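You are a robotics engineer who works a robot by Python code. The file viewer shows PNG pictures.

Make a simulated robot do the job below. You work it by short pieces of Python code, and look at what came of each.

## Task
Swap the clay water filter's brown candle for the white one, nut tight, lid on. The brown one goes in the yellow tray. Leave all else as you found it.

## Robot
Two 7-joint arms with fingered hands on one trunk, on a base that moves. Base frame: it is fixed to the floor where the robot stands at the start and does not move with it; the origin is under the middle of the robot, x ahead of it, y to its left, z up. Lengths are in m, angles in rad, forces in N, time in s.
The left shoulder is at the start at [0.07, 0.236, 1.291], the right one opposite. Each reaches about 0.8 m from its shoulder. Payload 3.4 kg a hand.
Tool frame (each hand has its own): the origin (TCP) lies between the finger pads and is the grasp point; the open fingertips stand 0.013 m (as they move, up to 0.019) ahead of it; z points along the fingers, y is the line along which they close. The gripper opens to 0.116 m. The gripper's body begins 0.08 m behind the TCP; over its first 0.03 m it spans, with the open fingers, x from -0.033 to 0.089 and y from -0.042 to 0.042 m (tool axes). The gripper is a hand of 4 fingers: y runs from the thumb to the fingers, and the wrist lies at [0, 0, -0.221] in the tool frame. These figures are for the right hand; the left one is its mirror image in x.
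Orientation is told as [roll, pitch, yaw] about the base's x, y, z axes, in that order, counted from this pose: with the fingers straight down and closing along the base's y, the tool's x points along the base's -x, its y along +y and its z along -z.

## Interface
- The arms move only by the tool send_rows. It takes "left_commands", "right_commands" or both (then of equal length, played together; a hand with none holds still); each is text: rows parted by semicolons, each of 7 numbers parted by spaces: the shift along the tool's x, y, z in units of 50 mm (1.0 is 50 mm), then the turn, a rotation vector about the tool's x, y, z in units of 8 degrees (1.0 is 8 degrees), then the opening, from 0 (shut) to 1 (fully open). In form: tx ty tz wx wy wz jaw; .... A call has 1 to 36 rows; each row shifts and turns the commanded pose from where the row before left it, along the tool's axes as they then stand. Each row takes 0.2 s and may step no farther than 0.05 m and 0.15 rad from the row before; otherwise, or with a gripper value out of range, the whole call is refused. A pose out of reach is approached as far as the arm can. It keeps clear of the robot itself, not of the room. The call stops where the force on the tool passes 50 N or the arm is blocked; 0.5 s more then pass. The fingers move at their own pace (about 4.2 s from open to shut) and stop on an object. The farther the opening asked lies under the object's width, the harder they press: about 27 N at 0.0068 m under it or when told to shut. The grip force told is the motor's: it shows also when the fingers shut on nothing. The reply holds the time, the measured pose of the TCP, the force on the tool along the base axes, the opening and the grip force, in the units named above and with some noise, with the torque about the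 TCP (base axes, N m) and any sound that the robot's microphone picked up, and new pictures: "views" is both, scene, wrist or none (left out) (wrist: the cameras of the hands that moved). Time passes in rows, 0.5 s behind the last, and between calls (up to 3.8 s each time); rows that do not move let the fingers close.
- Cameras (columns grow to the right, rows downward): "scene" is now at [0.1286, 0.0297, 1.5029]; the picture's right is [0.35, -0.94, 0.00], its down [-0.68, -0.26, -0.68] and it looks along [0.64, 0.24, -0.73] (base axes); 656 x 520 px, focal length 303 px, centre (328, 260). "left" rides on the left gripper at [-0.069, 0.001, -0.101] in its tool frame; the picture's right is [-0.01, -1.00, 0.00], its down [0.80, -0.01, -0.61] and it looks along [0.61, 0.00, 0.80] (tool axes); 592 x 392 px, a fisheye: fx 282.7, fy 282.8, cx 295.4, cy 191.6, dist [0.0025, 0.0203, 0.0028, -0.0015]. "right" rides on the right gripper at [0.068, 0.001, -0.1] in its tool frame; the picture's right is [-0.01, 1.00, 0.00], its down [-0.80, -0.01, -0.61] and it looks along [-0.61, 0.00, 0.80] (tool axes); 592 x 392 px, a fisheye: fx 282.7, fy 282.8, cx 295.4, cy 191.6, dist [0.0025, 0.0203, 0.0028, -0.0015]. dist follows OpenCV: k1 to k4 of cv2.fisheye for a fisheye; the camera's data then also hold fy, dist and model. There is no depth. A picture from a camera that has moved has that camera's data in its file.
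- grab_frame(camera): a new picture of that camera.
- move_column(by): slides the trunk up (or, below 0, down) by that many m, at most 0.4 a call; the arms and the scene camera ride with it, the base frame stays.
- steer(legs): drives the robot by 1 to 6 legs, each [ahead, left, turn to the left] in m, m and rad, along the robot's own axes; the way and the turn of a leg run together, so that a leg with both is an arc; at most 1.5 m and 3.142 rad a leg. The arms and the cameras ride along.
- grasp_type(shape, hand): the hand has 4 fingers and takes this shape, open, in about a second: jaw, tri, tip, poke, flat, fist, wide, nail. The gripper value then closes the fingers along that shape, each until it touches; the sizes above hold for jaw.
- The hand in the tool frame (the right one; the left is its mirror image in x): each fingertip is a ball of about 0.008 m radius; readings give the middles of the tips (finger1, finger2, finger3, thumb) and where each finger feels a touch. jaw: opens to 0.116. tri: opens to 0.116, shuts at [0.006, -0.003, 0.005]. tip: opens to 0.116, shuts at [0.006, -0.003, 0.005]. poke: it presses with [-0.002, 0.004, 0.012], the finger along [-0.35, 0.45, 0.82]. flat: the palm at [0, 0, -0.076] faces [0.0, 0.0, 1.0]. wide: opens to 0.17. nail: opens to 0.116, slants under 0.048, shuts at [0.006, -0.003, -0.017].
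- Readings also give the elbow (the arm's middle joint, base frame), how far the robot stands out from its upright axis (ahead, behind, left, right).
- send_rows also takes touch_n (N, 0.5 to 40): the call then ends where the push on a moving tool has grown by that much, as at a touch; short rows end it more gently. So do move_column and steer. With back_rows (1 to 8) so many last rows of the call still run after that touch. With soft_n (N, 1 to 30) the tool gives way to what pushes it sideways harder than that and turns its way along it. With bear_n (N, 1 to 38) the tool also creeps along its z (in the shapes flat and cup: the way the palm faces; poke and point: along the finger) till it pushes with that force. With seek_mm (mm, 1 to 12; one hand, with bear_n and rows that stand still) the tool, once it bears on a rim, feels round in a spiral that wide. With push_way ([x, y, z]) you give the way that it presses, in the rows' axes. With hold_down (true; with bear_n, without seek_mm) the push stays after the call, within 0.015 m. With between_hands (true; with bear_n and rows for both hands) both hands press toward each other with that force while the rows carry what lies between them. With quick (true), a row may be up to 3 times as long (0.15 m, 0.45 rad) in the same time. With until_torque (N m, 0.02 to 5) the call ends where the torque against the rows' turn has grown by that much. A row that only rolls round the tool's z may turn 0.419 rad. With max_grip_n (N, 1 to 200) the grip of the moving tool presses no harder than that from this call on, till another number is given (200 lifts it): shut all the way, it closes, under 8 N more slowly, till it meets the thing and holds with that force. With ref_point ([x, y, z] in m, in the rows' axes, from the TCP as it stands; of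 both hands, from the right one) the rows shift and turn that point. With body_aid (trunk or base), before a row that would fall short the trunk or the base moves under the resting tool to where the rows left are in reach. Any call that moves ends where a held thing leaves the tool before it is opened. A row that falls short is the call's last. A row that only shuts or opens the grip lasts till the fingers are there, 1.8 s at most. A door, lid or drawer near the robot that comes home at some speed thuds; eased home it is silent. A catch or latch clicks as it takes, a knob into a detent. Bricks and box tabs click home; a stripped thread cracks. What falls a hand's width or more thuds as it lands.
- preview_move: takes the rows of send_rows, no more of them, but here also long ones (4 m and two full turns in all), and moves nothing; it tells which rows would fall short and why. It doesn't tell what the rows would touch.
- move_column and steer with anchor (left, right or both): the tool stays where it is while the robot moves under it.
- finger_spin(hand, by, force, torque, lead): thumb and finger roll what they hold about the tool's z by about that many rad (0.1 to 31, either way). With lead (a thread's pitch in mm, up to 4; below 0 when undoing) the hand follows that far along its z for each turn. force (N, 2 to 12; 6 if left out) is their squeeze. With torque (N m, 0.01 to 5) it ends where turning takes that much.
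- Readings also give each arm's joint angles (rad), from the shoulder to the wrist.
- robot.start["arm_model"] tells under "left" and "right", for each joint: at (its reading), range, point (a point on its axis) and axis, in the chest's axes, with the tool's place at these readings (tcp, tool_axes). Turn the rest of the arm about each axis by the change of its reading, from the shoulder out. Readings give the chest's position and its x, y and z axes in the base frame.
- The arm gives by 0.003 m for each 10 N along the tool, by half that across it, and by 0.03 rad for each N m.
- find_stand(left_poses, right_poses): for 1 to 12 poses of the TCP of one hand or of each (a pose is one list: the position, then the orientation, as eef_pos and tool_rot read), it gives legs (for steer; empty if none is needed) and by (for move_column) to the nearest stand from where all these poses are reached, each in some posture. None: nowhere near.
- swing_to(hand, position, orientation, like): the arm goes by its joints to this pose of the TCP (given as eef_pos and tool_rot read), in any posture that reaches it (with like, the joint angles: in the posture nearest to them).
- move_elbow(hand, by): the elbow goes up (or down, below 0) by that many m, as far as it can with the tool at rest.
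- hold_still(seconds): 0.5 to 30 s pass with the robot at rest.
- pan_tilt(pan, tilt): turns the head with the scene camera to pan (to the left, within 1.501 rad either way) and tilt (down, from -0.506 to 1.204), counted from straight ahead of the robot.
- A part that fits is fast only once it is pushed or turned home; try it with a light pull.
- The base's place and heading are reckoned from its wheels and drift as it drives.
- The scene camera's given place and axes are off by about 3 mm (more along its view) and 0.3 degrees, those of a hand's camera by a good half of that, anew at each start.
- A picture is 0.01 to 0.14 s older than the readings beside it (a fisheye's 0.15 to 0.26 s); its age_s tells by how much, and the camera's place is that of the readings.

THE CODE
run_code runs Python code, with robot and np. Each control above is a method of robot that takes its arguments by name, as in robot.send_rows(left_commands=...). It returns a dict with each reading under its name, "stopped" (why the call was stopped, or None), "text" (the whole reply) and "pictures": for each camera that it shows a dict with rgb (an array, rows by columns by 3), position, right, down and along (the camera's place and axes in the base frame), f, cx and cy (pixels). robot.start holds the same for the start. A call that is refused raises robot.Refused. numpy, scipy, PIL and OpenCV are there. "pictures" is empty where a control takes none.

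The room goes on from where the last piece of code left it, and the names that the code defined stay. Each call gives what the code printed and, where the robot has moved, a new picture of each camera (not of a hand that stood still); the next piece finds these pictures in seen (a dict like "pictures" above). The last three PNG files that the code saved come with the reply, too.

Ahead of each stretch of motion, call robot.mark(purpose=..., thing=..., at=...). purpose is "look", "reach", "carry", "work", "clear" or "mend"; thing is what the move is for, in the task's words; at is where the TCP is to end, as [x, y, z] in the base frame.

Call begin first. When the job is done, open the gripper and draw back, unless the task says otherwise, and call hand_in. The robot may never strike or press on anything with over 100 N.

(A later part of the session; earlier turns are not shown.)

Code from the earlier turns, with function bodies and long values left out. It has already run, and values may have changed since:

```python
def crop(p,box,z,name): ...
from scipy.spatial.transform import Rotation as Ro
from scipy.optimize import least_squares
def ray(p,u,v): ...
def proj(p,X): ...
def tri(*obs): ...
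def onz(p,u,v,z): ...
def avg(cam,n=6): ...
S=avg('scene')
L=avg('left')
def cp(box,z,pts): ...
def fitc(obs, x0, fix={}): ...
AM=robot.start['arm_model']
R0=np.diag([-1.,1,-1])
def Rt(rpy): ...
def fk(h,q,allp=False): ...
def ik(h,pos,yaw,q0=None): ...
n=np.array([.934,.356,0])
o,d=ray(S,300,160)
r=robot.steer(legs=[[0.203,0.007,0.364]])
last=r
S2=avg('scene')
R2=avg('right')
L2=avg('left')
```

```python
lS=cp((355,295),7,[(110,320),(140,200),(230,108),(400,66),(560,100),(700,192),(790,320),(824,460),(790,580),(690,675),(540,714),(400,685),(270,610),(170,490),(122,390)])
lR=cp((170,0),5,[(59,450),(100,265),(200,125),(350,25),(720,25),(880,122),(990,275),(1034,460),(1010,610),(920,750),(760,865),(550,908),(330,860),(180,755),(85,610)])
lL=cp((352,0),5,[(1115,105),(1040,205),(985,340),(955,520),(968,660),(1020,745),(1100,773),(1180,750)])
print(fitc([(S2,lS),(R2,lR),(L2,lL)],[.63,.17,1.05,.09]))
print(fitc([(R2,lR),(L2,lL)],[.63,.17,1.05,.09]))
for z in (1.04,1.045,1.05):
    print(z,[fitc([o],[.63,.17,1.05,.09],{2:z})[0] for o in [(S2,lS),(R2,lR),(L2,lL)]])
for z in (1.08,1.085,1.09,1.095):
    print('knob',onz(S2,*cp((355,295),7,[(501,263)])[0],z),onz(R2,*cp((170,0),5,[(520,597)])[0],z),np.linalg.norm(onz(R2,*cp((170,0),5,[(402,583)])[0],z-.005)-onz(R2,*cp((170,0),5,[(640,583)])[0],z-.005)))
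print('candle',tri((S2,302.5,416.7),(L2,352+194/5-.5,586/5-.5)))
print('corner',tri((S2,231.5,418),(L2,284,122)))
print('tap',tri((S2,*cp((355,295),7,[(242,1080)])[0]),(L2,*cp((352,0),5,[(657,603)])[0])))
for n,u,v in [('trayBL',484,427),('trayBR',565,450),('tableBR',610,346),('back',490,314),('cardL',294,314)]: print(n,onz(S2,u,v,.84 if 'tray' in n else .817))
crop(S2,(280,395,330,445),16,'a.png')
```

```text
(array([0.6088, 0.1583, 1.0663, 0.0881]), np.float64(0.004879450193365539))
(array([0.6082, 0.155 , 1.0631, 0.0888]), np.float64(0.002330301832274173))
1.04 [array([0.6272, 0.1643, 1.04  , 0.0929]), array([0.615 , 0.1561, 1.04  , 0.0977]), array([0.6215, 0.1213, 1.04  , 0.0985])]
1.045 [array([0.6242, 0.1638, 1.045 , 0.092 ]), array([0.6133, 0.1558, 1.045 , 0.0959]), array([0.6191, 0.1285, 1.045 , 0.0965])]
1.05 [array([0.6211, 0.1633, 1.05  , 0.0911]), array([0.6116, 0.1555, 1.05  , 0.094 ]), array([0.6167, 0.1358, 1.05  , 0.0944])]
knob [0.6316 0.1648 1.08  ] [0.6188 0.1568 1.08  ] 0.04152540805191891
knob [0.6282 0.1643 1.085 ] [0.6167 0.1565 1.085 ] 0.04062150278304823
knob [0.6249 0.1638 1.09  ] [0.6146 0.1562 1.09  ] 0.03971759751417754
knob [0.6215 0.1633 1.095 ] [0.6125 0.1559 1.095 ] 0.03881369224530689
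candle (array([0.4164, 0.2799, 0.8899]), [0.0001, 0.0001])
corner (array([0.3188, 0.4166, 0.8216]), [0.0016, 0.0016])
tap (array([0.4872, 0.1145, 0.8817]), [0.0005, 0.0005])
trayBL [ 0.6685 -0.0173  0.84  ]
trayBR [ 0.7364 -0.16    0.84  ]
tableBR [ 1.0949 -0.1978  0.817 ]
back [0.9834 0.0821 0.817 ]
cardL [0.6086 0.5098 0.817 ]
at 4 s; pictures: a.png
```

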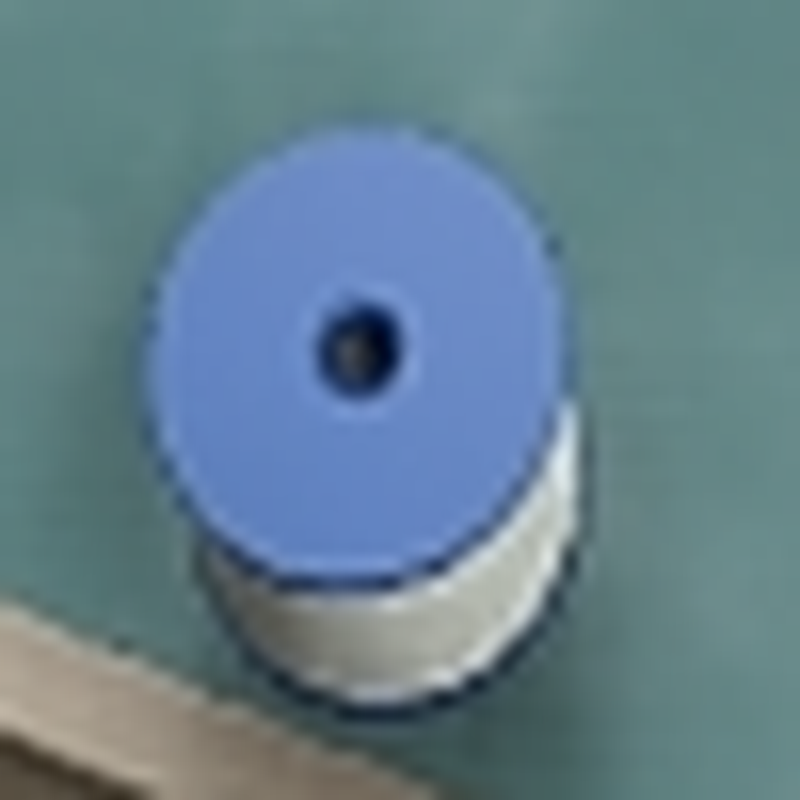

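```python
YAW=0.36
def state():
    global last
    last=robot.grab_frame(camera='scene');return last
def pose(h,n=4):
    ss=[state() for _ in range(n)]
    return np.mean([s[h+'_eef_pos'] for s in ss],0),Ro.from_matrix([Rt(s[h+'_tool_rot']) for s in ss]).mean().as_matrix()
JAW={'left':1.0,'right':1.0}
def smooth_path(pts,rad):
    pts=[np.array(p,float) for p in pts];out=[pts[0]]
    for i in range(1,len(pts)-1):
        a,b,c=pts[i-1],pts[i],pts[i+1];la,lc=np.linalg.norm(b-a),np.linalg.norm(c-b)
        r_=rad[i-1] if hasattr(rad,'__len__') else rad
        p0=b+(a-b)/la*min(r_,la*(.5 if i>1 else .9));p2=b+(c-b)/lc*min(r_,lc*(.5 if i<len(pts)-2 else .9))
        for t in np.linspace(0,1,15): out.append((1-t)**2*p0+2*t*(1-t)*b+t*t*p2)
    out.append(pts[-1]);return np.array(out)
def plan(h,wps,rpy=None,jaw=None,n=None,step=0.03,rad=0.04,rs=(0,1),js=(0,1),start=None):
    p,R=pose(h) if start is None else start
    P=smooth_path([p]+list(wps),rad);s=np.r_[0,np.cumsum(np.linalg.norm(np.diff(P,axis=0),axis=1))]
    rv=np.zeros(3) if rpy is None else Ro.from_matrix(R.T@Rt(rpy)).as_rotvec()
    if n is None: n=int(max(2,np.ceil(s[-1]/step),np.ceil(np.linalg.norm(rv)/0.105/(rs[1]-rs[0]))))
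    v=np.minimum(1,np.minimum(np.arange(1,n+1),np.arange(n,0,-1))/max(1,min(3.,n/3)));u=np.cumsum(v)/v.sum()
    j0=JAW[h];j1=j0 if jaw is None else jaw;rows=[];pp,Rp=p,R
    for t in u:
        q=np.array([np.interp(t*s[-1],s,P[:,k]) for k in range(3)])
        Rq=R@Ro.from_rotvec(rv*np.clip((t-rs[0])/(rs[1]-rs[0]),0,1)).as_matrix()
        rows.append(np.r_[Rp.T@(q-pp)/.05,Ro.from_matrix(Rp.T@Rq).as_rotvec()/np.radians(8),j0+(j1-j0)*np.clip((t-js[0])/(js[1]-js[0]),0,1)])
        pp,Rp=q,Rq
    return rows
def still(h,n=1,jaw=None): return [np.r_[np.zeros(6),JAW[h] if jaw is None else jaw] for _ in range(n)]
def txt(rows): return '; '.join(' '.join('%.5f'%x for x in r) for r in rows)
def show(r,hs):
    print('t',r['t'],'stopped:',r['stopped'])
    for l in r['text'].split('\n'):
        k=l.split(':')[0]
        if k in ('t','trunk travel left (down, up)','robot x, y, heading','stands out','chest axes','head pan, tilt'):continue
        if any(k.startswith(o+'_') for o in ('left','right') if o not in hs):continue
        print(' ',l)
def send(left=None,right=None,prev=False,**kw):
    global last
    a={}
    if left is not None and right is not None:
        while len(left)<len(right): left=left+[np.r_[np.zeros(6),left[-1][6]]]
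        while len(right)<len(left): right=right+[np.r_[np.zeros(6),right[-1][6]]]
    if left is not None:a['left_commands']=txt(left)
    if right is not None:a['right_commands']=txt(right)
    if prev:
        r=robot.preview_move(**a);print(r['text']);return r
    r=robot.send_rows(**a,**kw);last=r
    if left is not None:JAW['left']=float(left[-1][6])
    if right is not None:JAW['right']=float(right[-1][6])
    show(r,[k.split('_')[0] for k in a]);return r
print(state().keys())
tgt=[0.608,0.156,1.14]
robot.mark(purpose="reach",thing="lid",at=tgt)
send(right=plan('right',[tgt],[0,0,YAW],jaw=0.5,n=6,js=(0,.3)))
R3=avg('right');S3=avg('scene')
crop(R3,(140,0,450,300),3.5,'a.png')
crop(S3,(355,255,505,455),5,'b.png')
```

```text
dict_keys(['stopped', 'text', 'taken', 'pictures'])
Traceback (most recent call last):
  File "code9", line 57, in <module>
    send(right=plan('right',[tgt],[0,0,YAW],jaw=0.5,n=6,js=(0,.3)))
               ~~~~^^^^^^^^^^^^^^^^^^^^^^^^^^^^^^^^^^^^^^^^^^^^^^^
  File "code9", line 19, in plan
    p,R=pose(h) if start is None else start
        ~~~~^^^
  File "code9", line 8, in pose
    return np.mean([s[h+'_eef_pos'] for s in ss],0),Ro.from_matrix([Rt(s[h+'_tool_rot']) for s in ss]).mean().as_matrix()
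                    ~^^^^^^^^^^^^^^
KeyError: 'right_eef_pos'
at 4 s; pictures: none, as the robot has not moved
```

```python
last=r
def pose(h): return np.array(last[h+'_eef_pos']),Rt(last[h+'_tool_rot'])
print([robot.grab_frame(camera='right')['pictures']['right']['position'] for _ in range(3)])
robot.mark(purpose="reach",thing="lid",at=tgt)
send(right=plan('right',[tgt],[0,0,YAW],jaw=0.5,n=6,js=(0,.3)))
R3=avg('right');S3=avg('scene')
crop(R3,(140,0,450,300),3.5,'a.png')
crop(S3,(355,255,505,455),5,'b.png')
```

```text
[array([0.5245, 0.1425, 1.3047]), array([0.5245, 0.1425, 1.3047]), array([0.5245, 0.1425, 1.3047])]
t 6.1 stopped: None
  right_eef_pos: [0.609, 0.1575, 1.1382]
  right_tool_rot: [-0.003, 0.002, 0.36]
  right_contact_force: [-0.3, 0.2, -0.7]
  right_wrist_torque: [0.0, 0.0, -0.02]
  right_gripper_width: 0.0576
  right_finger_force: 0.0
  right_shape: jaw
  right_fingertips: [[0.0198, 0.0382, 0.0043], [-0.0184, 0.0367, 0.0037], [-0.0189, -0.0367, 0.0037], [0.0198, -0.0371, 0.0049]]
  right_joint angles: [1.424, 0.438, -1.389, 1.81, 1.468, -1.719, -0.22]
  right_elbow: [0.6201, -0.146, 1.3237]
  right joints allow a turn about the tool's z of: [3.316, -2.793]
  chest position: [0.2008, 0.045, 1.3525]
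at 6 s; pictures: scene, right, a.png, b.png
```

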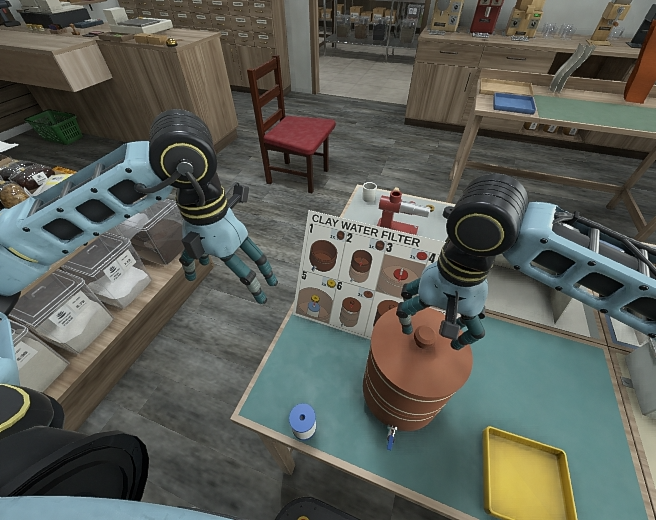

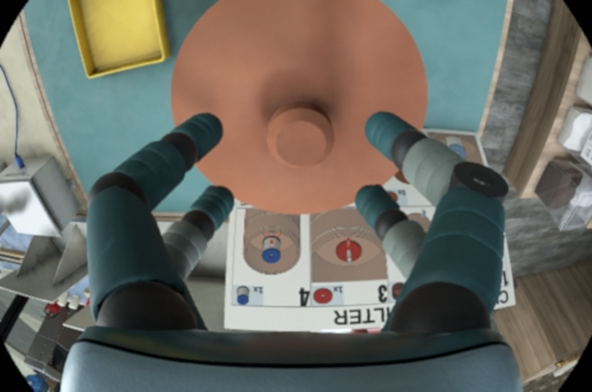

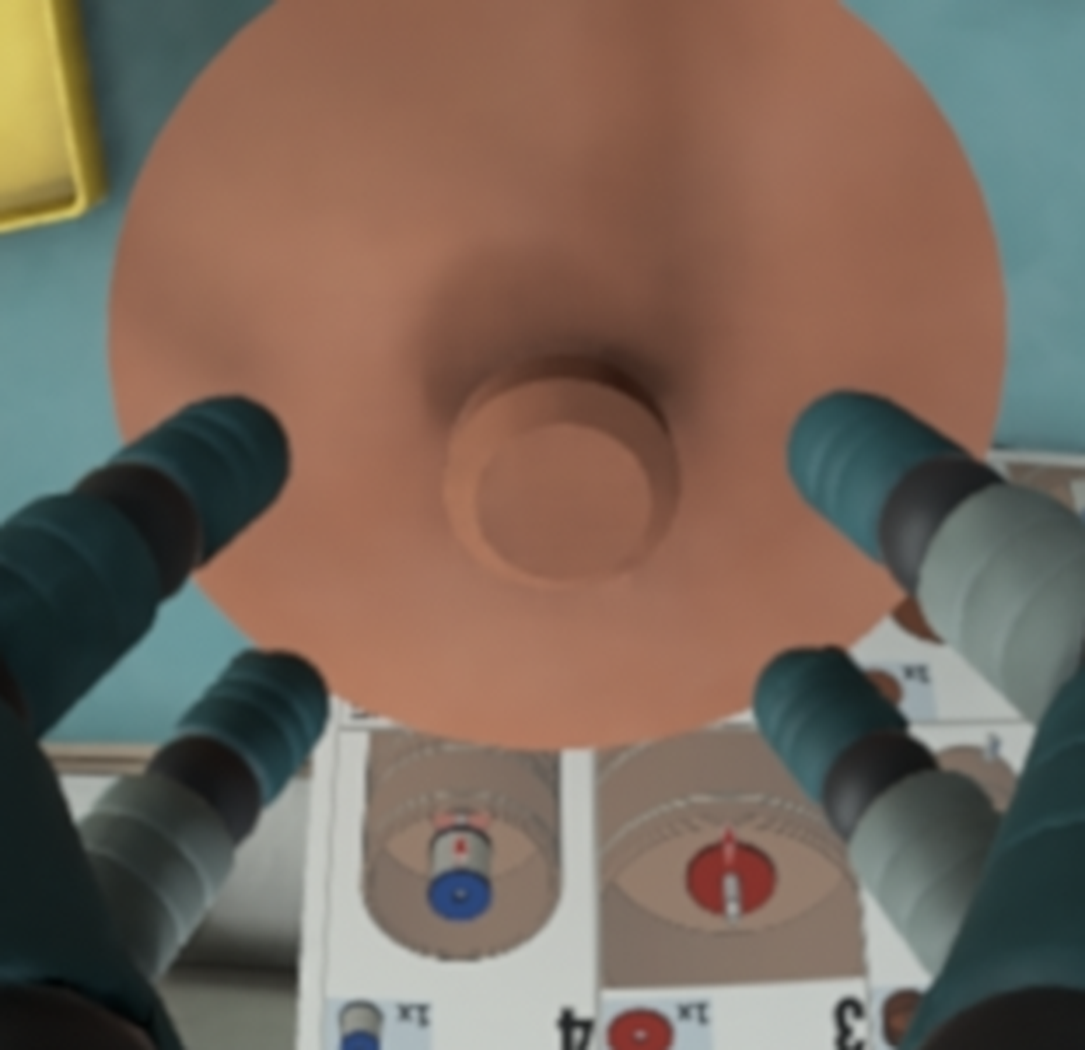

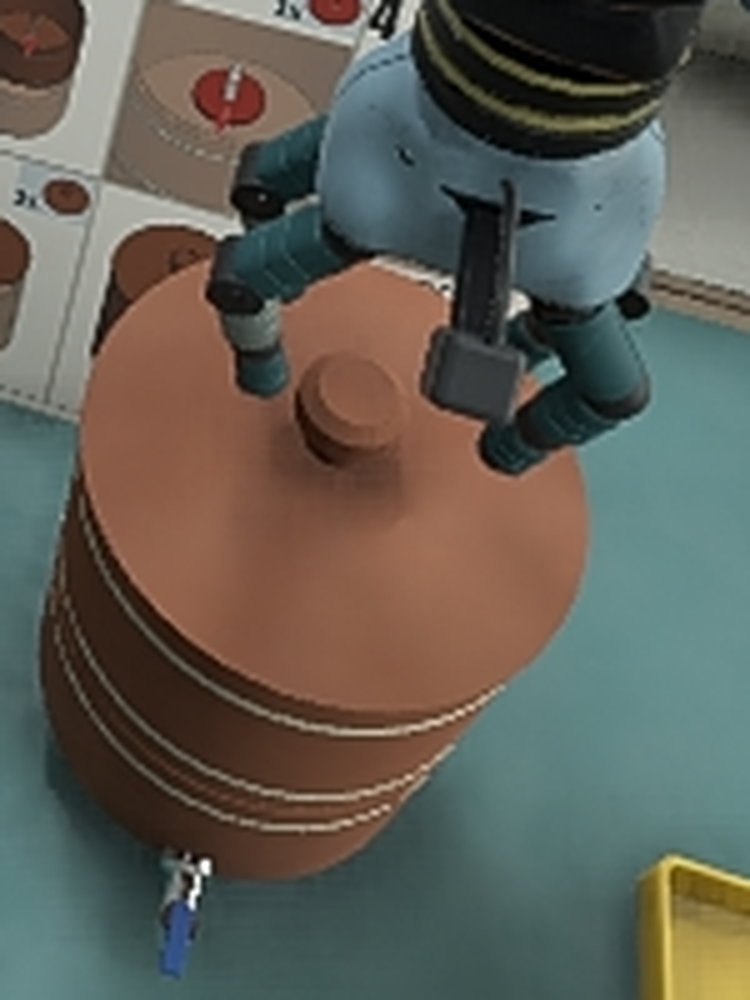

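```python
lR3=cp((140,0),3.5,[(270,5),(180,100),(125,220),(107,330),(120,435),(200,585),(260,645),(400,720),(560,750),(720,722),(870,635),(993,440),(1007,330),(985,205),(930,92),(850,10)])
print(fitc([(R2,lR),(R3,lR3)],[.63,.17,1.05,.09]))
k2=cp((170,0),5,[(432,597),(520,515),(609,597),(520,680)]);k3=cp((140,0),3.5,[(476,500),(562,423),(652,500),(565,581)])
print(fitc([(R2,k2),(R3,k3)],[.61,.16,1.1,.014]))
print(tri((R2,*cp((170,0),5,[(520,597)])[0]),(R3,*cp((140,0),3.5,[(564,502)])[0])))
def tips(h):
    p,R=pose(h);return p+np.array(last[h+'_fingertips'])@R.T
print((proj(R3,tips('right'))+.5-[140,0])*3.5)
print((proj(S3,tips('right'))+.5-[355,255])*5)
print(fitc([(R3,cp((140,0),3.5,[(444,485),(562,376),(681,480),(480,405),(645,405)]))],[.61,.16,1.1,.014],{2:1.103}))
```

```text
(array([0.606 , 0.156 , 1.0673, 0.0872]), np.float64(0.0021358549797638737))
(array([0.5995, 0.1542, 1.1265, 0.0118]), np.float64(0.0007116141560340704))
(array([0.5969, 0.1534, 1.1315]), [0.0003, 0.0003])
[[876.245  465.6939]
 [820.3558 713.2805]
 [300.5834 720.427 ]
 [252.403  467.6433]]
[[255.4119 382.4682]
 [281.6015 288.0718]
 [509.4063 354.133 ]
 [499.5035 459.7741]]
(array([0.6079, 0.1577, 1.103 , 0.0182]), np.float64(7.705321140667395e-05))
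at 6 s; pictures: none, as the robot has not moved
```

```python
def corr(p,d):
    q=dict(p);R=np.array([p['right'],p['down'],p['along']]).T
    q['position']=np.array(p['position'])+R@np.array(d[:3])
    if len(d)>3:
        R2_=R@Ro.from_rotvec(d[3:6]).as_matrix();q['right'],q['down'],q['along']=R2_.T
    return q
edge={0:[(788,455),(800,415),(845,390),(880,396),(800,492)],1:[(754,700),(765,668),(800,648),(835,647),(762,730)],2:[(329,705),(318,672),(285,652),(250,650),(322,733)],3:[(290,458),(278,418),(238,394),(205,400),(278,492)]}
T3=tips('right')
def calib(obs):
    def f(x):
        r=[]
        for p,T,e in obs:
            q=corr(p,x[:6])
            for i,pts in e.items():
                for u,v in pts:
                    o,d=ray(q,u,v);r.append((np.linalg.norm(np.cross(T[i]-o,d))-x[6])/0.0007)
        return np.r_[r,x[:2]/.002,x[2]/.003,x[3:6]/.003,(x[6]-.008)/.0005]
    s=least_squares(f,np.r_[np.zeros(6),.008],x_scale=1e-3);return s.x,s.fun
obsR=[(R3,T3,{i:cp((140,0),3.5,e) for i,e in edge.items()})]
x,fun=calib(obsR);print(x,fun.round(1))
CR=x[:6]
print(fitc([(corr(R2,CR),lR),(corr(R3,CR),lR3)],[.63,.17,1.05,.09]))
print(fitc([(corr(R2,CR),lR),(corr(R3,CR),lR3),(L2,lL)],[.63,.17,1.05,.09]))
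for z in (1.105,1.11,1.115):print(onz(corr(R3,CR),*cp((140,0),3.5,[(564,502)])[0],z))
crop(L2,(100,105,200,235),7,'a.png');crop(L2,(390,105,490,235),7,'b.png')
```

```text
[ 0.0029  0.0017  0.0007 -0.0009  0.0005 -0.0002  0.0076] [ 0.7  0.1 -0.6 -0.6  1.3 -1.2 -1.  -0.3  1.8 -1.  -0.7 -0.2  0.4  2.1 -0.7  0.  -0.4 -0.5 -0.7  0.3  1.4  0.8  0.2 -0.3  0.2 -0.1 -0.8]
(array([0.6069, 0.1595, 1.0677, 0.0872]), np.float64(0.002112964095701775))
(array([0.6077, 0.1597, 1.0664, 0.0877]), np.float64(0.002482875022409556))
[0.6103 0.162  1.105 ]
[0.6079 0.161  1.11  ]
[0.6055 0.16   1.115 ]
at 6 s; pictures: a.png, b.png
```

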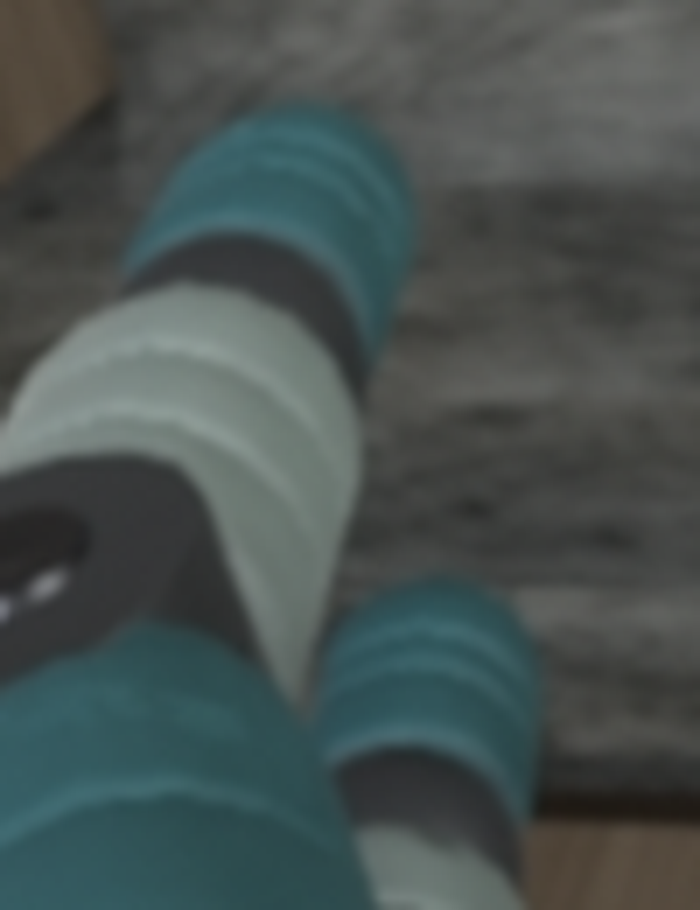

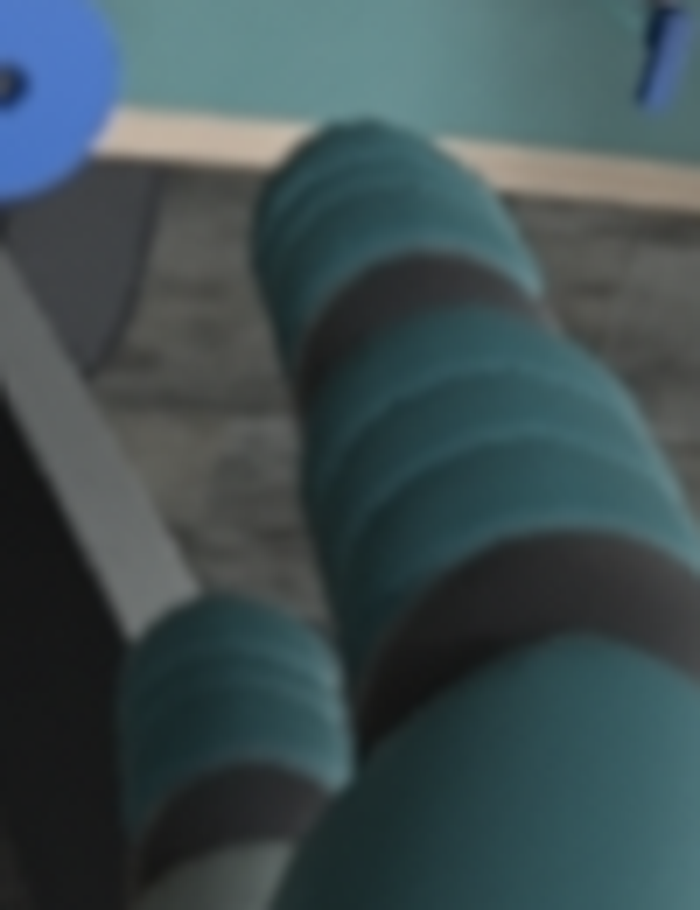

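```python
pL,RL=np.array(r['left_eef_pos']),Rt(r['left_tool_rot']);TL=pL+np.array(r['left_fingertips'])@RL.T
eL={0:cp((100,105),7,[(250,115),(305,98),(370,125),(410,175),(418,225)]),1:cp((100,105),7,[(390,590),(440,572),(495,595),(535,645),(546,700)]),3:cp((390,105),7,[(252,245),(265,185),(310,138),(365,117),(420,135)]),2:cp((390,105),7,[(120,715),(132,660),(170,615),(225,593),(280,612)])}
obsL=[(L2,TL,eL)];x,fun=calib(obsL);print(x,fun.round(1));CL=x[:6]
print(fitc([(corr(R2,CR),lR),(corr(R3,CR),lR3),(corr(L2,CL),lL)],[.63,.17,1.05,.09]))
tgt=[0.6075,0.1603,1.102]
robot.mark(purpose="reach",thing="lid",at=tgt)
rows=plan('right',[tgt],[0,0,YAW],jaw=0.36,n=5)+still('right',2,0.0)
send(right=rows,max_grip_n=20)
```

```text
[-0.0003 -0.0013  0.0049  0.0002 -0.0002 -0.0018  0.0077] [-0.7 -0.3 -0.4  0.1  0.4  1.   1.2  0.1 -0.4 -0.2 -0.2 -0.2 -0.2  0.4  0.   0.2 -0.4 -0.7 -0.2 -0.3 -0.2 -0.7  1.6  0.1 -0.1 -0.6 -0.6]
(array([0.6088, 0.16  , 1.0627, 0.0893]), np.float64(0.002205235514751505))
t 9.7 stopped: None
  right_eef_pos: [0.6078, 0.1599, 1.1028]
  right_tool_rot: [0.007, -0.004, 0.363]
  right_contact_force: [-0.8, 0.4, -0.1]
  right_mean force: [-1.32, -0.21, 0.07]
  right_wrist_torque: [0.03, -0.09, 0.0]
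  right_gripper_width: 0.0116
  right_finger_force: 14.3
  right_shape: jaw
  right_fingertips: [[0.0197, 0.0068, 0.0031], [-0.019, 0.018, 0.0039], [-0.0195, -0.0173, 0.0045], [0.0188, -0.0054, 0.0021]]
  right_touch: [[0.0152, 0.0043, 0.0018], [-0.016, 0.0137, 0.0039], [-0.016, -0.0135, 0.0041], [0.016, -0.0007, 0.0018]]
  right_joint angles: [1.363, 0.44, -1.433, 1.806, 1.396, -1.651, -0.225]
  right_elbow: [0.618, -0.1489, 1.3045]
  right joints allow a turn about the tool's z of: [3.316, -2.793]
  chest position: [0.2005, 0.0451, 1.3525]
at 10 s; pictures: scene, right
```

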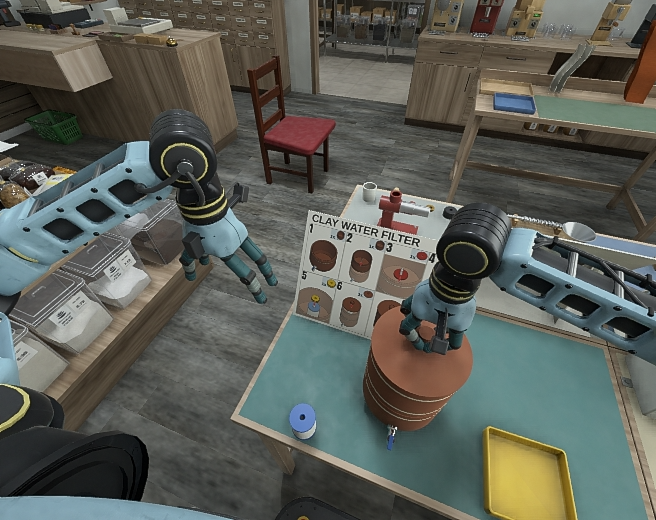

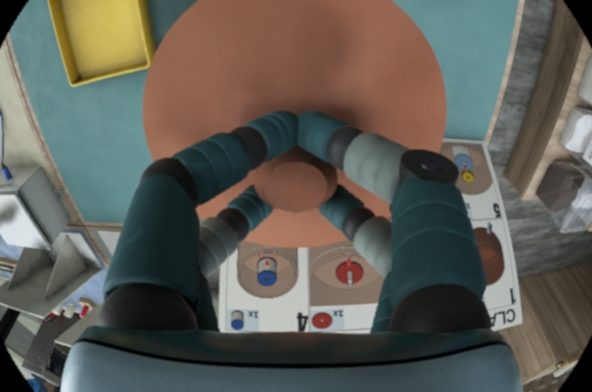

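```python
R4=avg('right');S4=avg('scene')
crop(R4,(130,0,460,260),3.5,'a.png')
crop(S4,(385,290,485,390),9,'b.png')
crop(R4,(235,100,355,230),8,'c.png')
```

```text
at 10 s; pictures: a.png, b.png, c.png
```

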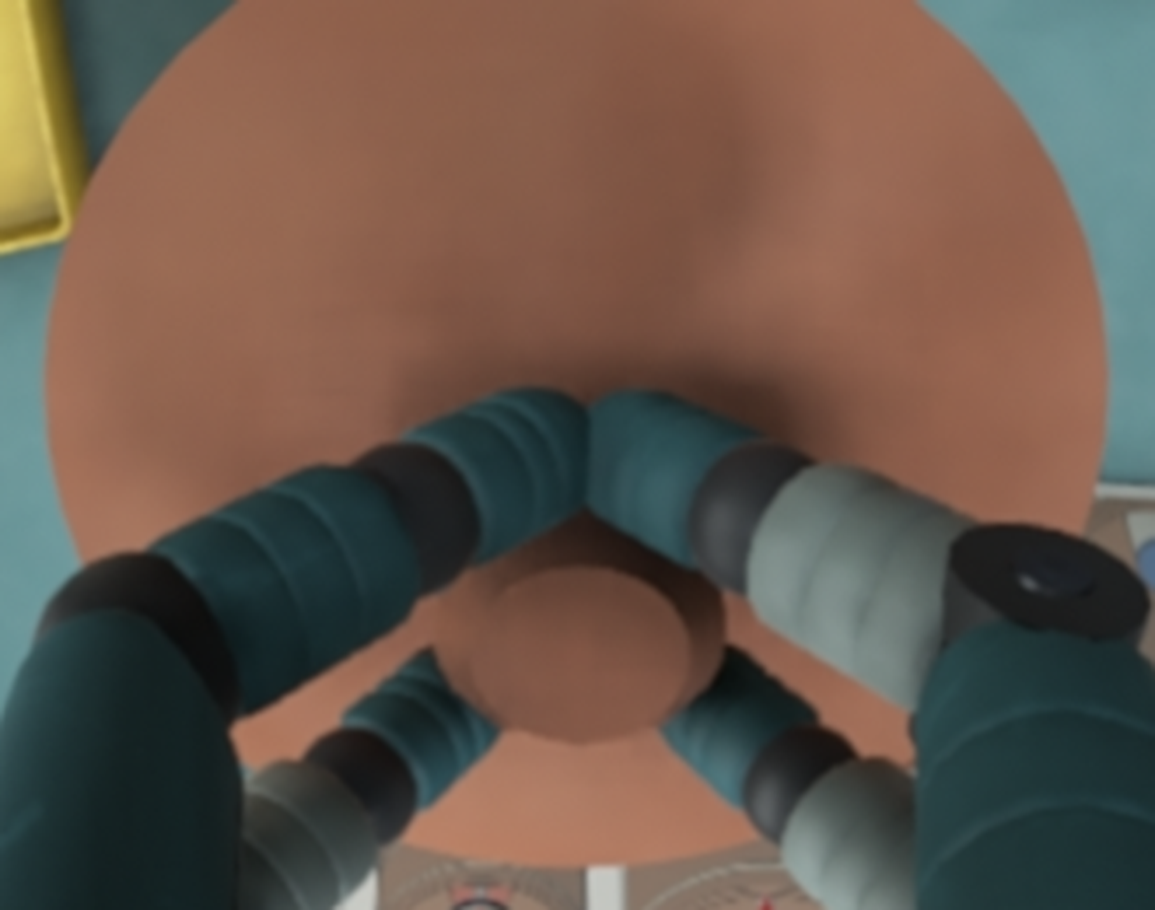

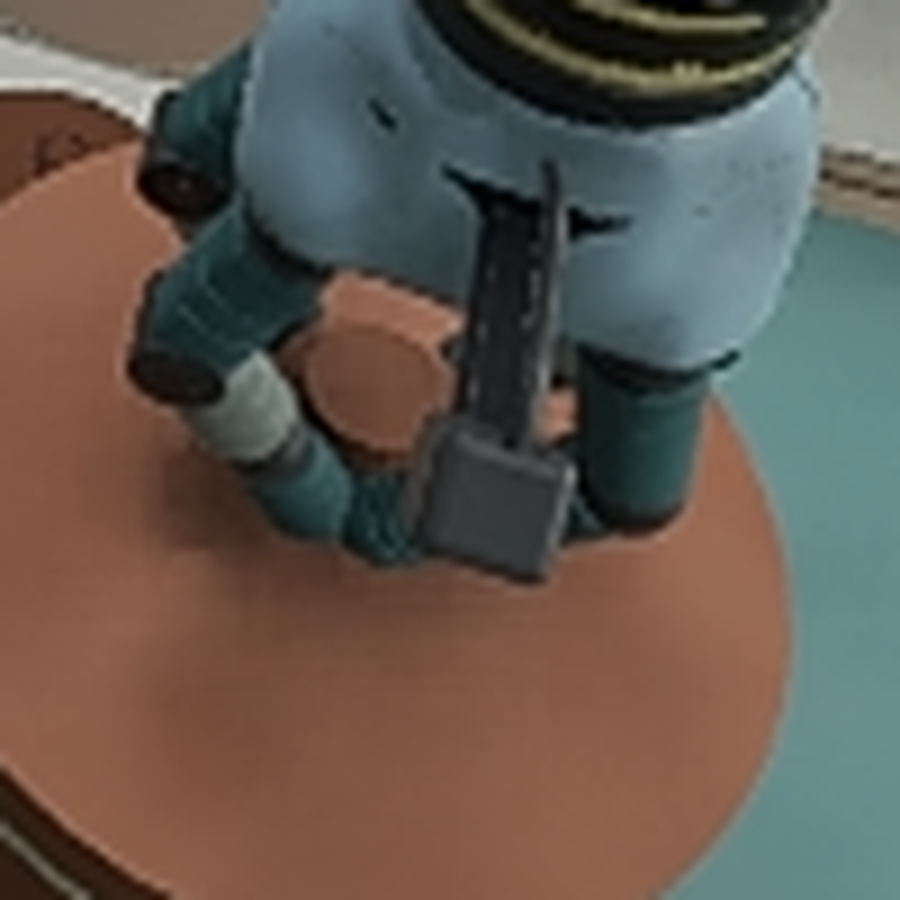

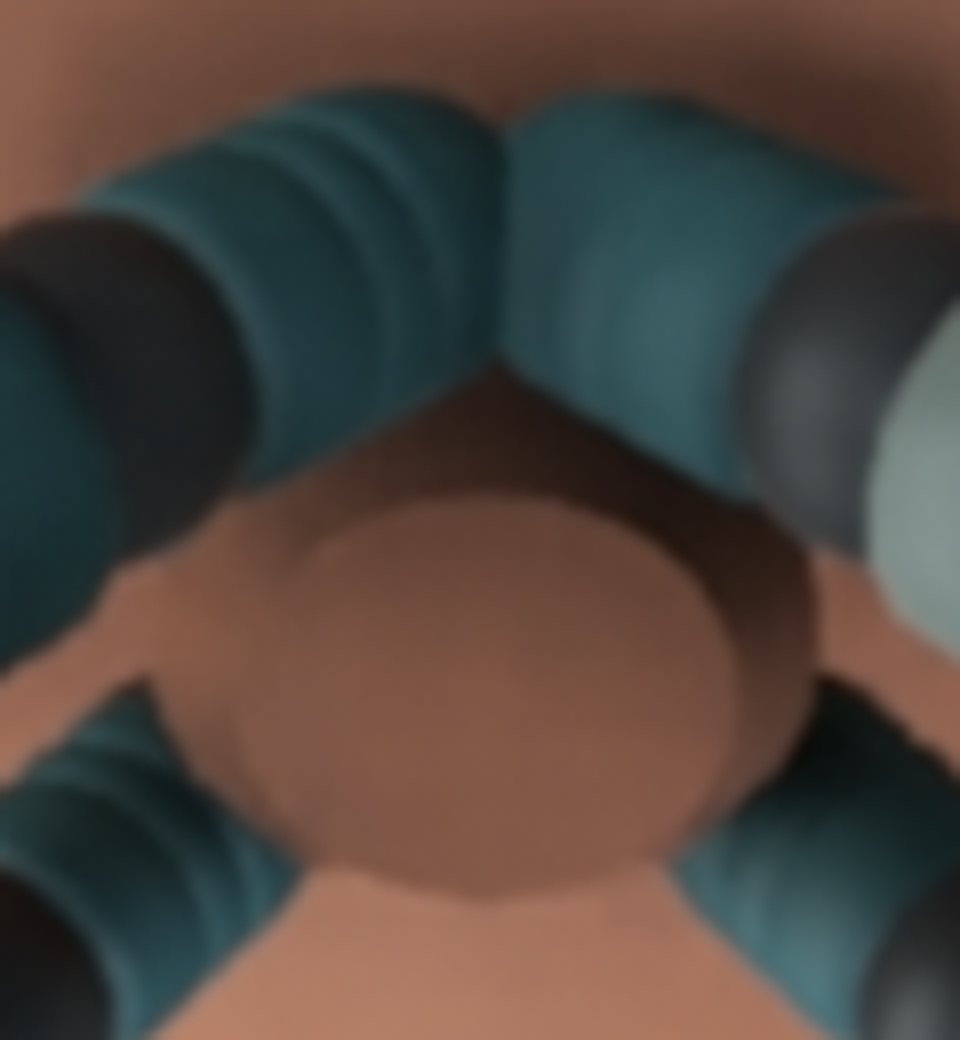

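```python
lR4=cp((130,0),3.5,[(235,3),(150,90),(95,175),(60,270),(46,390),(55,490),(78,555),(410,850),(580,867),(740,848),(1088,525),(1108,390),(1092,260),(1035,130),(930,10)])
c=lambda p:corr(p,CR)
print(fitc([(c(R2),lR),(c(R3),lR3),(c(R4),lR4)],[.63,.17,1.05,.09]))
for z in (1.058,1.062,1.066): print([fitc([o],[.63,.17,1.05,.09],{2:z})[0] for o in [(c(R2),lR),(c(R3),lR3),(c(R4),lR4)]])
for z in (1.10,1.105,1.11):print(onz(c(R2),*cp((170,0),5,[(520,597)])[0],z),onz(c(R3),*cp((140,0),3.5,[(564,502)])[0],z),onz(c(R4),*cp((235,100),8,[(488,705)])[0],z))
GL=pose('right');rG=last
```

```text
(array([0.6069, 0.1597, 1.0706, 0.0857]), np.float64(0.0035397840473836845))
[array([0.6099, 0.1587, 1.058 , 0.0913]), array([0.611 , 0.1621, 1.058 , 0.0917]), array([0.6151, 0.163 , 1.058 , 0.0935])]
[array([0.6085, 0.1585, 1.062 , 0.0898]), array([0.6096, 0.1615, 1.062 , 0.0897]), array([0.6131, 0.1623, 1.062 , 0.091 ])]
[array([0.6071, 0.1583, 1.066 , 0.0884]), array([0.6081, 0.1609, 1.066 , 0.0877]), array([0.6112, 0.1616, 1.066 , 0.0884])]
[0.6114 0.1591 1.1   ] [0.6127 0.163  1.1   ] [0.6178 0.1643 1.1   ]
[0.6093 0.1588 1.105 ] [0.6103 0.162  1.105 ] [0.6143 0.163  1.105 ]
[0.6072 0.1584 1.11  ] [0.6079 0.161  1.11  ] [0.6108 0.1617 1.11  ]
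at 10 s; pictures: none, as the robot has not moved
```

```python
p,_=pose('right');tgt=p+[0,0,0.035]
robot.mark(purpose="carry",thing="lid",at=tgt.tolist())
send(right=plan('right',[tgt],n=5),max_grip_n=27)
R5=avg('right',3)
crop(R5,(130,0,460,260),3.5,'a.png')
L5=avg('left',3);crop(L5,(402,0,592,190),5,'b.png')
```

```text
t 11.3 stopped: None
  right_eef_pos: [0.6071, 0.1606, 1.138]
  right_tool_rot: [0.007, 0.001, 0.362]
  right_contact_force: [0.5, 0.5, -6.4]
  right_wrist_torque: [-0.01, 0.04, 0.01]
  right_gripper_width: 0.0114
  right_finger_force: 27.2
  right_shape: jaw
  right_fingertips: [[0.0187, 0.0058, 0.0023], [-0.0187, 0.0174, 0.0039], [-0.0195, -0.0173, 0.0045], [0.0187, -0.0037, 0.0002]]
  right_touch: [-, [-0.0161, 0.013, 0.0029], [-0.016, -0.0136, 0.0043], -]
  right_joint angles: [1.412, 0.433, -1.379, 1.812, 1.459, -1.717, -0.215]
  right_elbow: [0.6226, -0.1467, 1.3172]
  right joints allow a turn about the tool's z of: [3.316, -2.793]
  chest position: [0.2022, 0.0449, 1.3519]
at 11 s; pictures: scene, right, a.png, b.png
```

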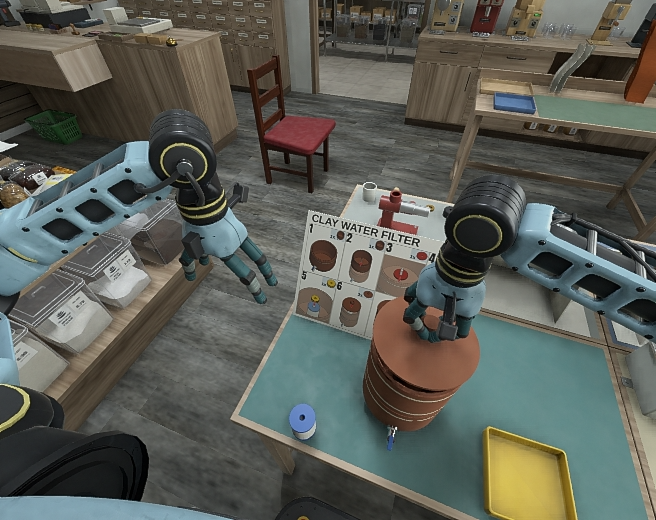

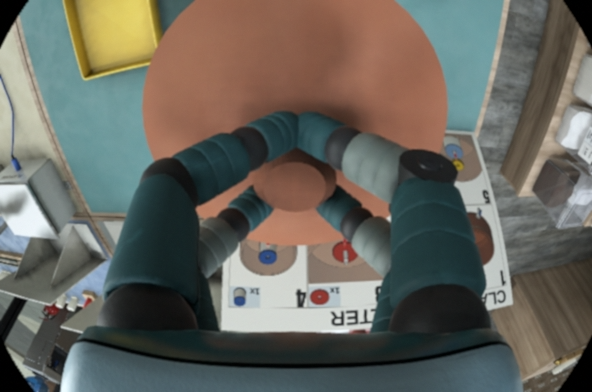

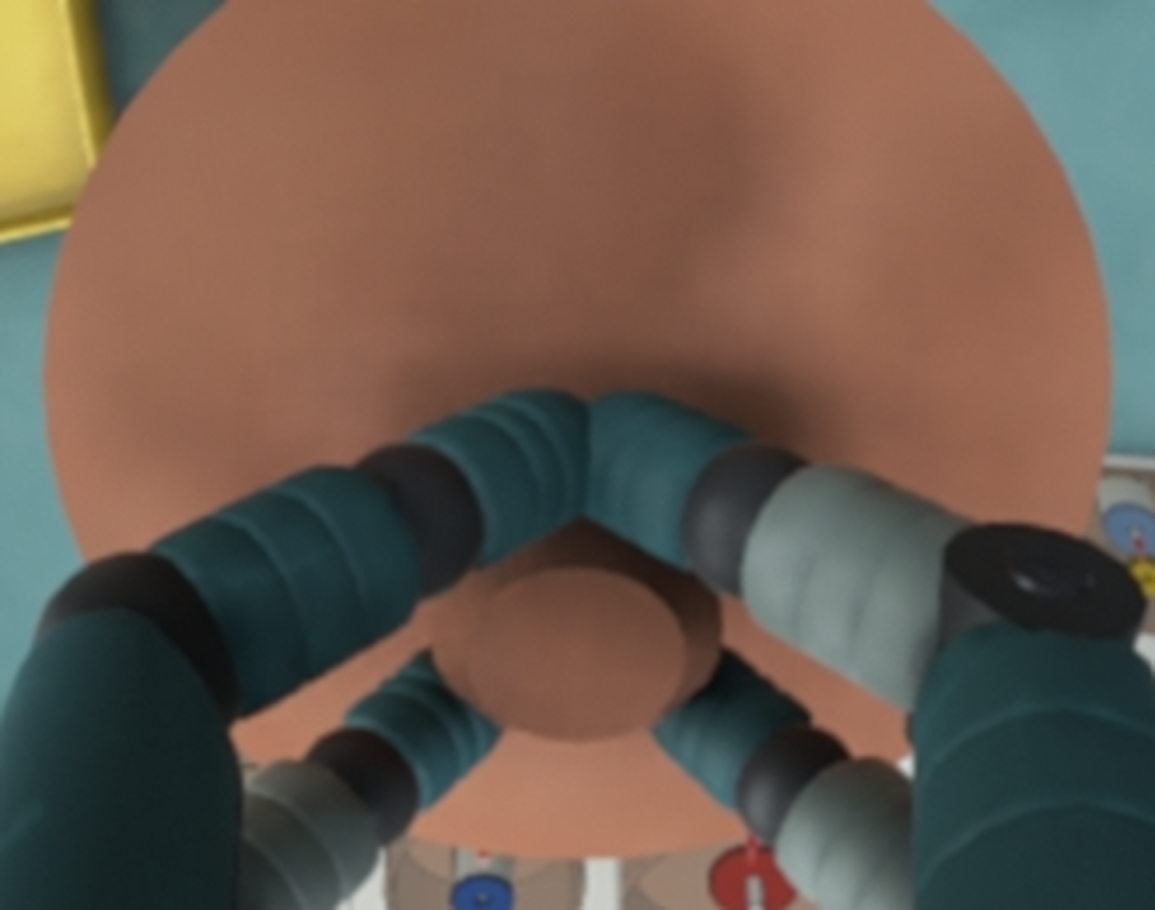

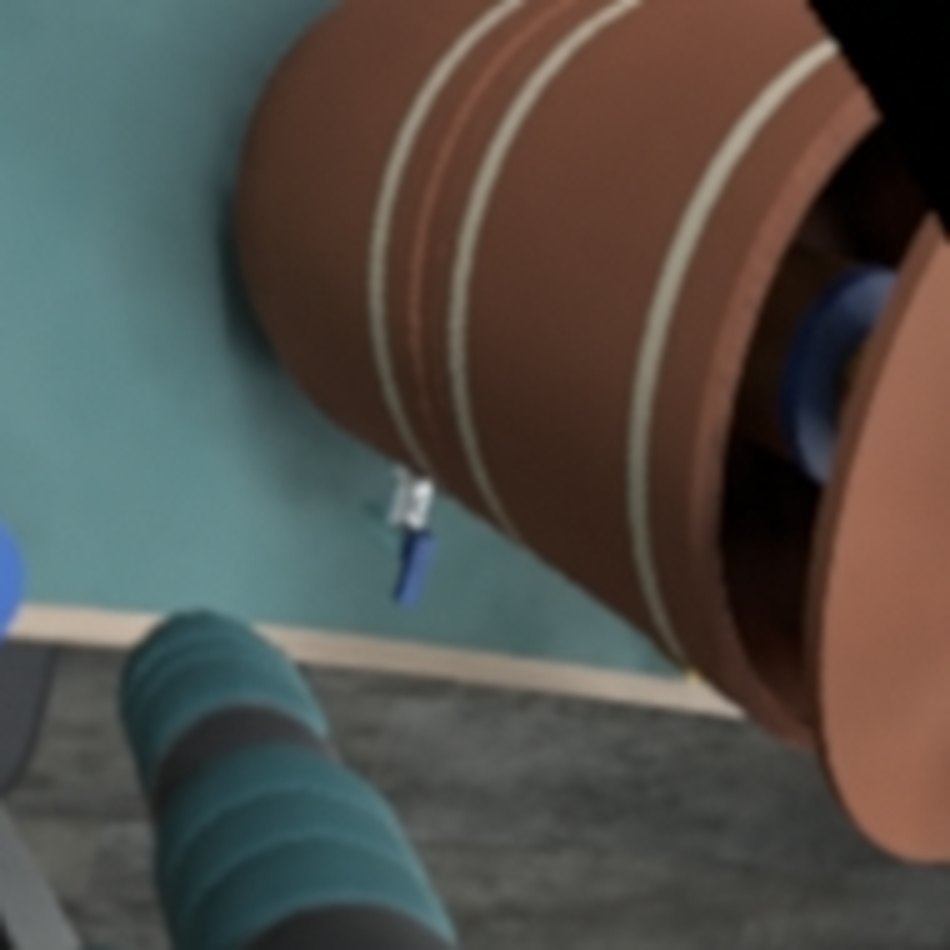

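```python
N_=np.array([np.cos(.363),np.sin(.363),0]);L_=np.array([-np.sin(.363),np.cos(.363),0])
def T(a,l,z): return a*N_+l*L_+np.array([0,0,z])
def toT(p): return np.array([p@N_,p@L_,p[2]])
o,d=ray(c(R2),228,172);print('card edge',toT(o+d*(0.75-o@N_)/(d@N_)))
robot.mark(purpose="carry",thing="lid",at=T(.735,-.315,.878).tolist())
rows=plan('right',[T(.645,-.315,1.145),T(.735,-.315,.99),T(.735,-.315,.898)],[0,0,YAW],step=0.022,rad=[0.06,0.06])
pr=send(right=rows,prev=True)
```

```text
card edge [ 0.75   -0.1447  0.9887]
every row is in reach
right fingertips at the last pose, as now bent (base frame): [[0.78, -0.036, 0.896], [0.812, -0.013, 0.894], [0.824, -0.045, 0.894], [0.784, -0.046, 0.897]]
at 11 s; pictures: scene
```

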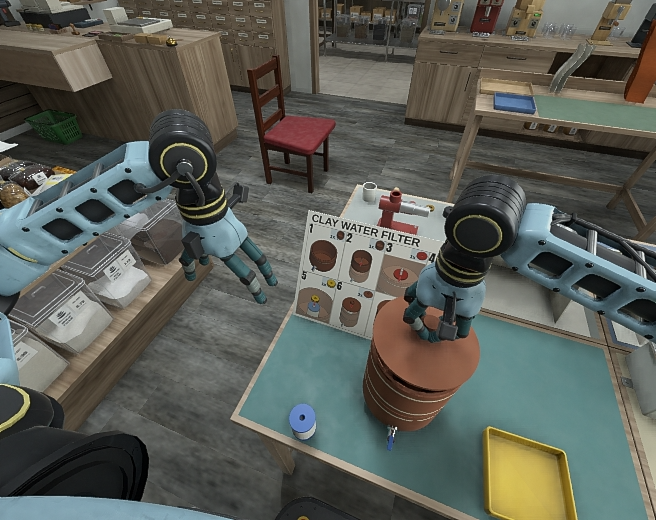

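```python
r_=send(right=rows)
if r_['stopped'] is None:
    R6=avg('right',2)
    p,_=pose('right')
    send(right=plan('right',[p-[0,0,0.036]],n=12),touch_n=4)
```

```text
t 17.2 stopped: None
  right_eef_pos: [0.7995, -0.0356, 0.8985]
  right_tool_rot: [-0.001, 0.001, 0.363]
  right_contact_force: [0.5, -0.7, -6.2]
  right_wrist_torque: [0.01, 0.0, 0.01]
  right_gripper_width: 0.0114
  right_finger_force: 26.5
  right_shape: jaw
  right_fingertips: [[0.0187, 0.0058, 0.0023], [-0.0187, 0.0174, 0.0039], [-0.0195, -0.0173, 0.0045], [0.0187, -0.0037, 0.0002]]
  right_touch: [-, [-0.0169, 0.0134, 0.0033], [-0.0157, -0.0131, 0.0033], -]
  right_joint angles: [1.054, 0.689, -1.478, 1.133, 1.3, -1.187, -1.093]
  right_elbow: [0.5888, -0.2258, 1.244]
  right joints allow a turn about the tool's z of: [4.189, -1.92]
  chest position: [0.2037, 0.0421, 1.3514]
t 19.8 stopped: stopped in row 11 (right hand): the force on the tool changed by as much as was asked; the commanded pose now lies on the row's line, as far along as the tool got
  right_eef_pos: [0.8015, -0.0343, 0.8732]
  right_tool_rot: [-0.003, -0.002, 0.361]
  right_contact_force: [0.1, 1.1, -4.3]
  right_wrist_torque: [0.03, -0.07, 0.03]
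  right_gripper_width: 0.0114
  right_finger_force: 26.4
  right_shape: jaw
  right_fingertips: [[0.0187, 0.0058, 0.0023], [-0.0187, 0.0174, 0.0039], [-0.0195, -0.0173, 0.0045], [0.0187, -0.0037, 0.0002]]
  right_touch: [-, [-0.0155, 0.0136, 0.004], [-0.0156, -0.0129, 0.0038], -]
  right_joint angles: [1.014, 0.634, -1.477, 1.035, 1.29, -1.136, -1.129]
  right_elbow: [0.5867, -0.2129, 1.2276]
  right joints allow a turn about the tool's z of: [4.189, -1.745]
  chest position: [0.2038, 0.0421, 1.3513]
  stopped in row 11 (right hand): the force on the tool changed by as much as was asked; the commanded pose now lies on the row's line, as far along as the tool got
at 20 s; pictures: scene, right
```

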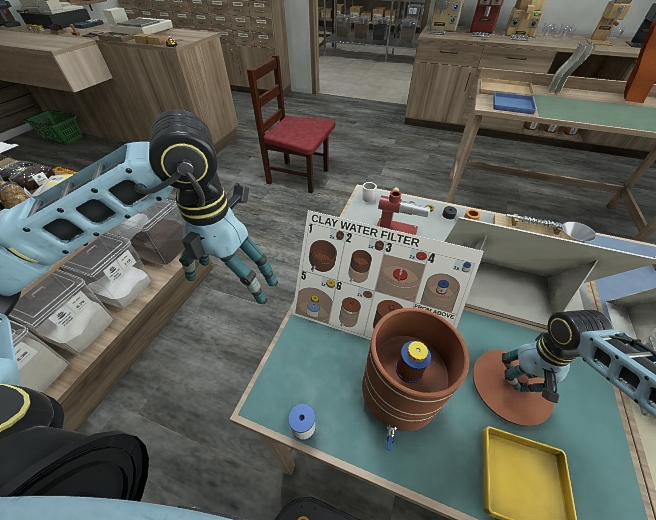

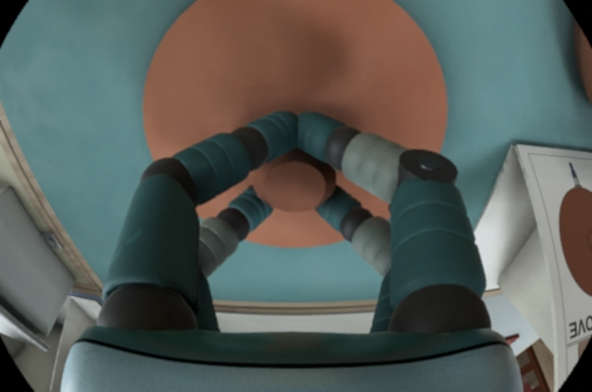

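```python
LID_DOWN=pose('right')
S7=avg('scene',8);L7=avg('left',8)
crop(S7,(360,295,480,415),9,'a.png')
crop(L7,(500,20,592,160),8,'b.png')
crop(S7,(285,200,495,340),6,'c.png')
```

```text
at 20 s; pictures: a.png, b.png, c.png
```

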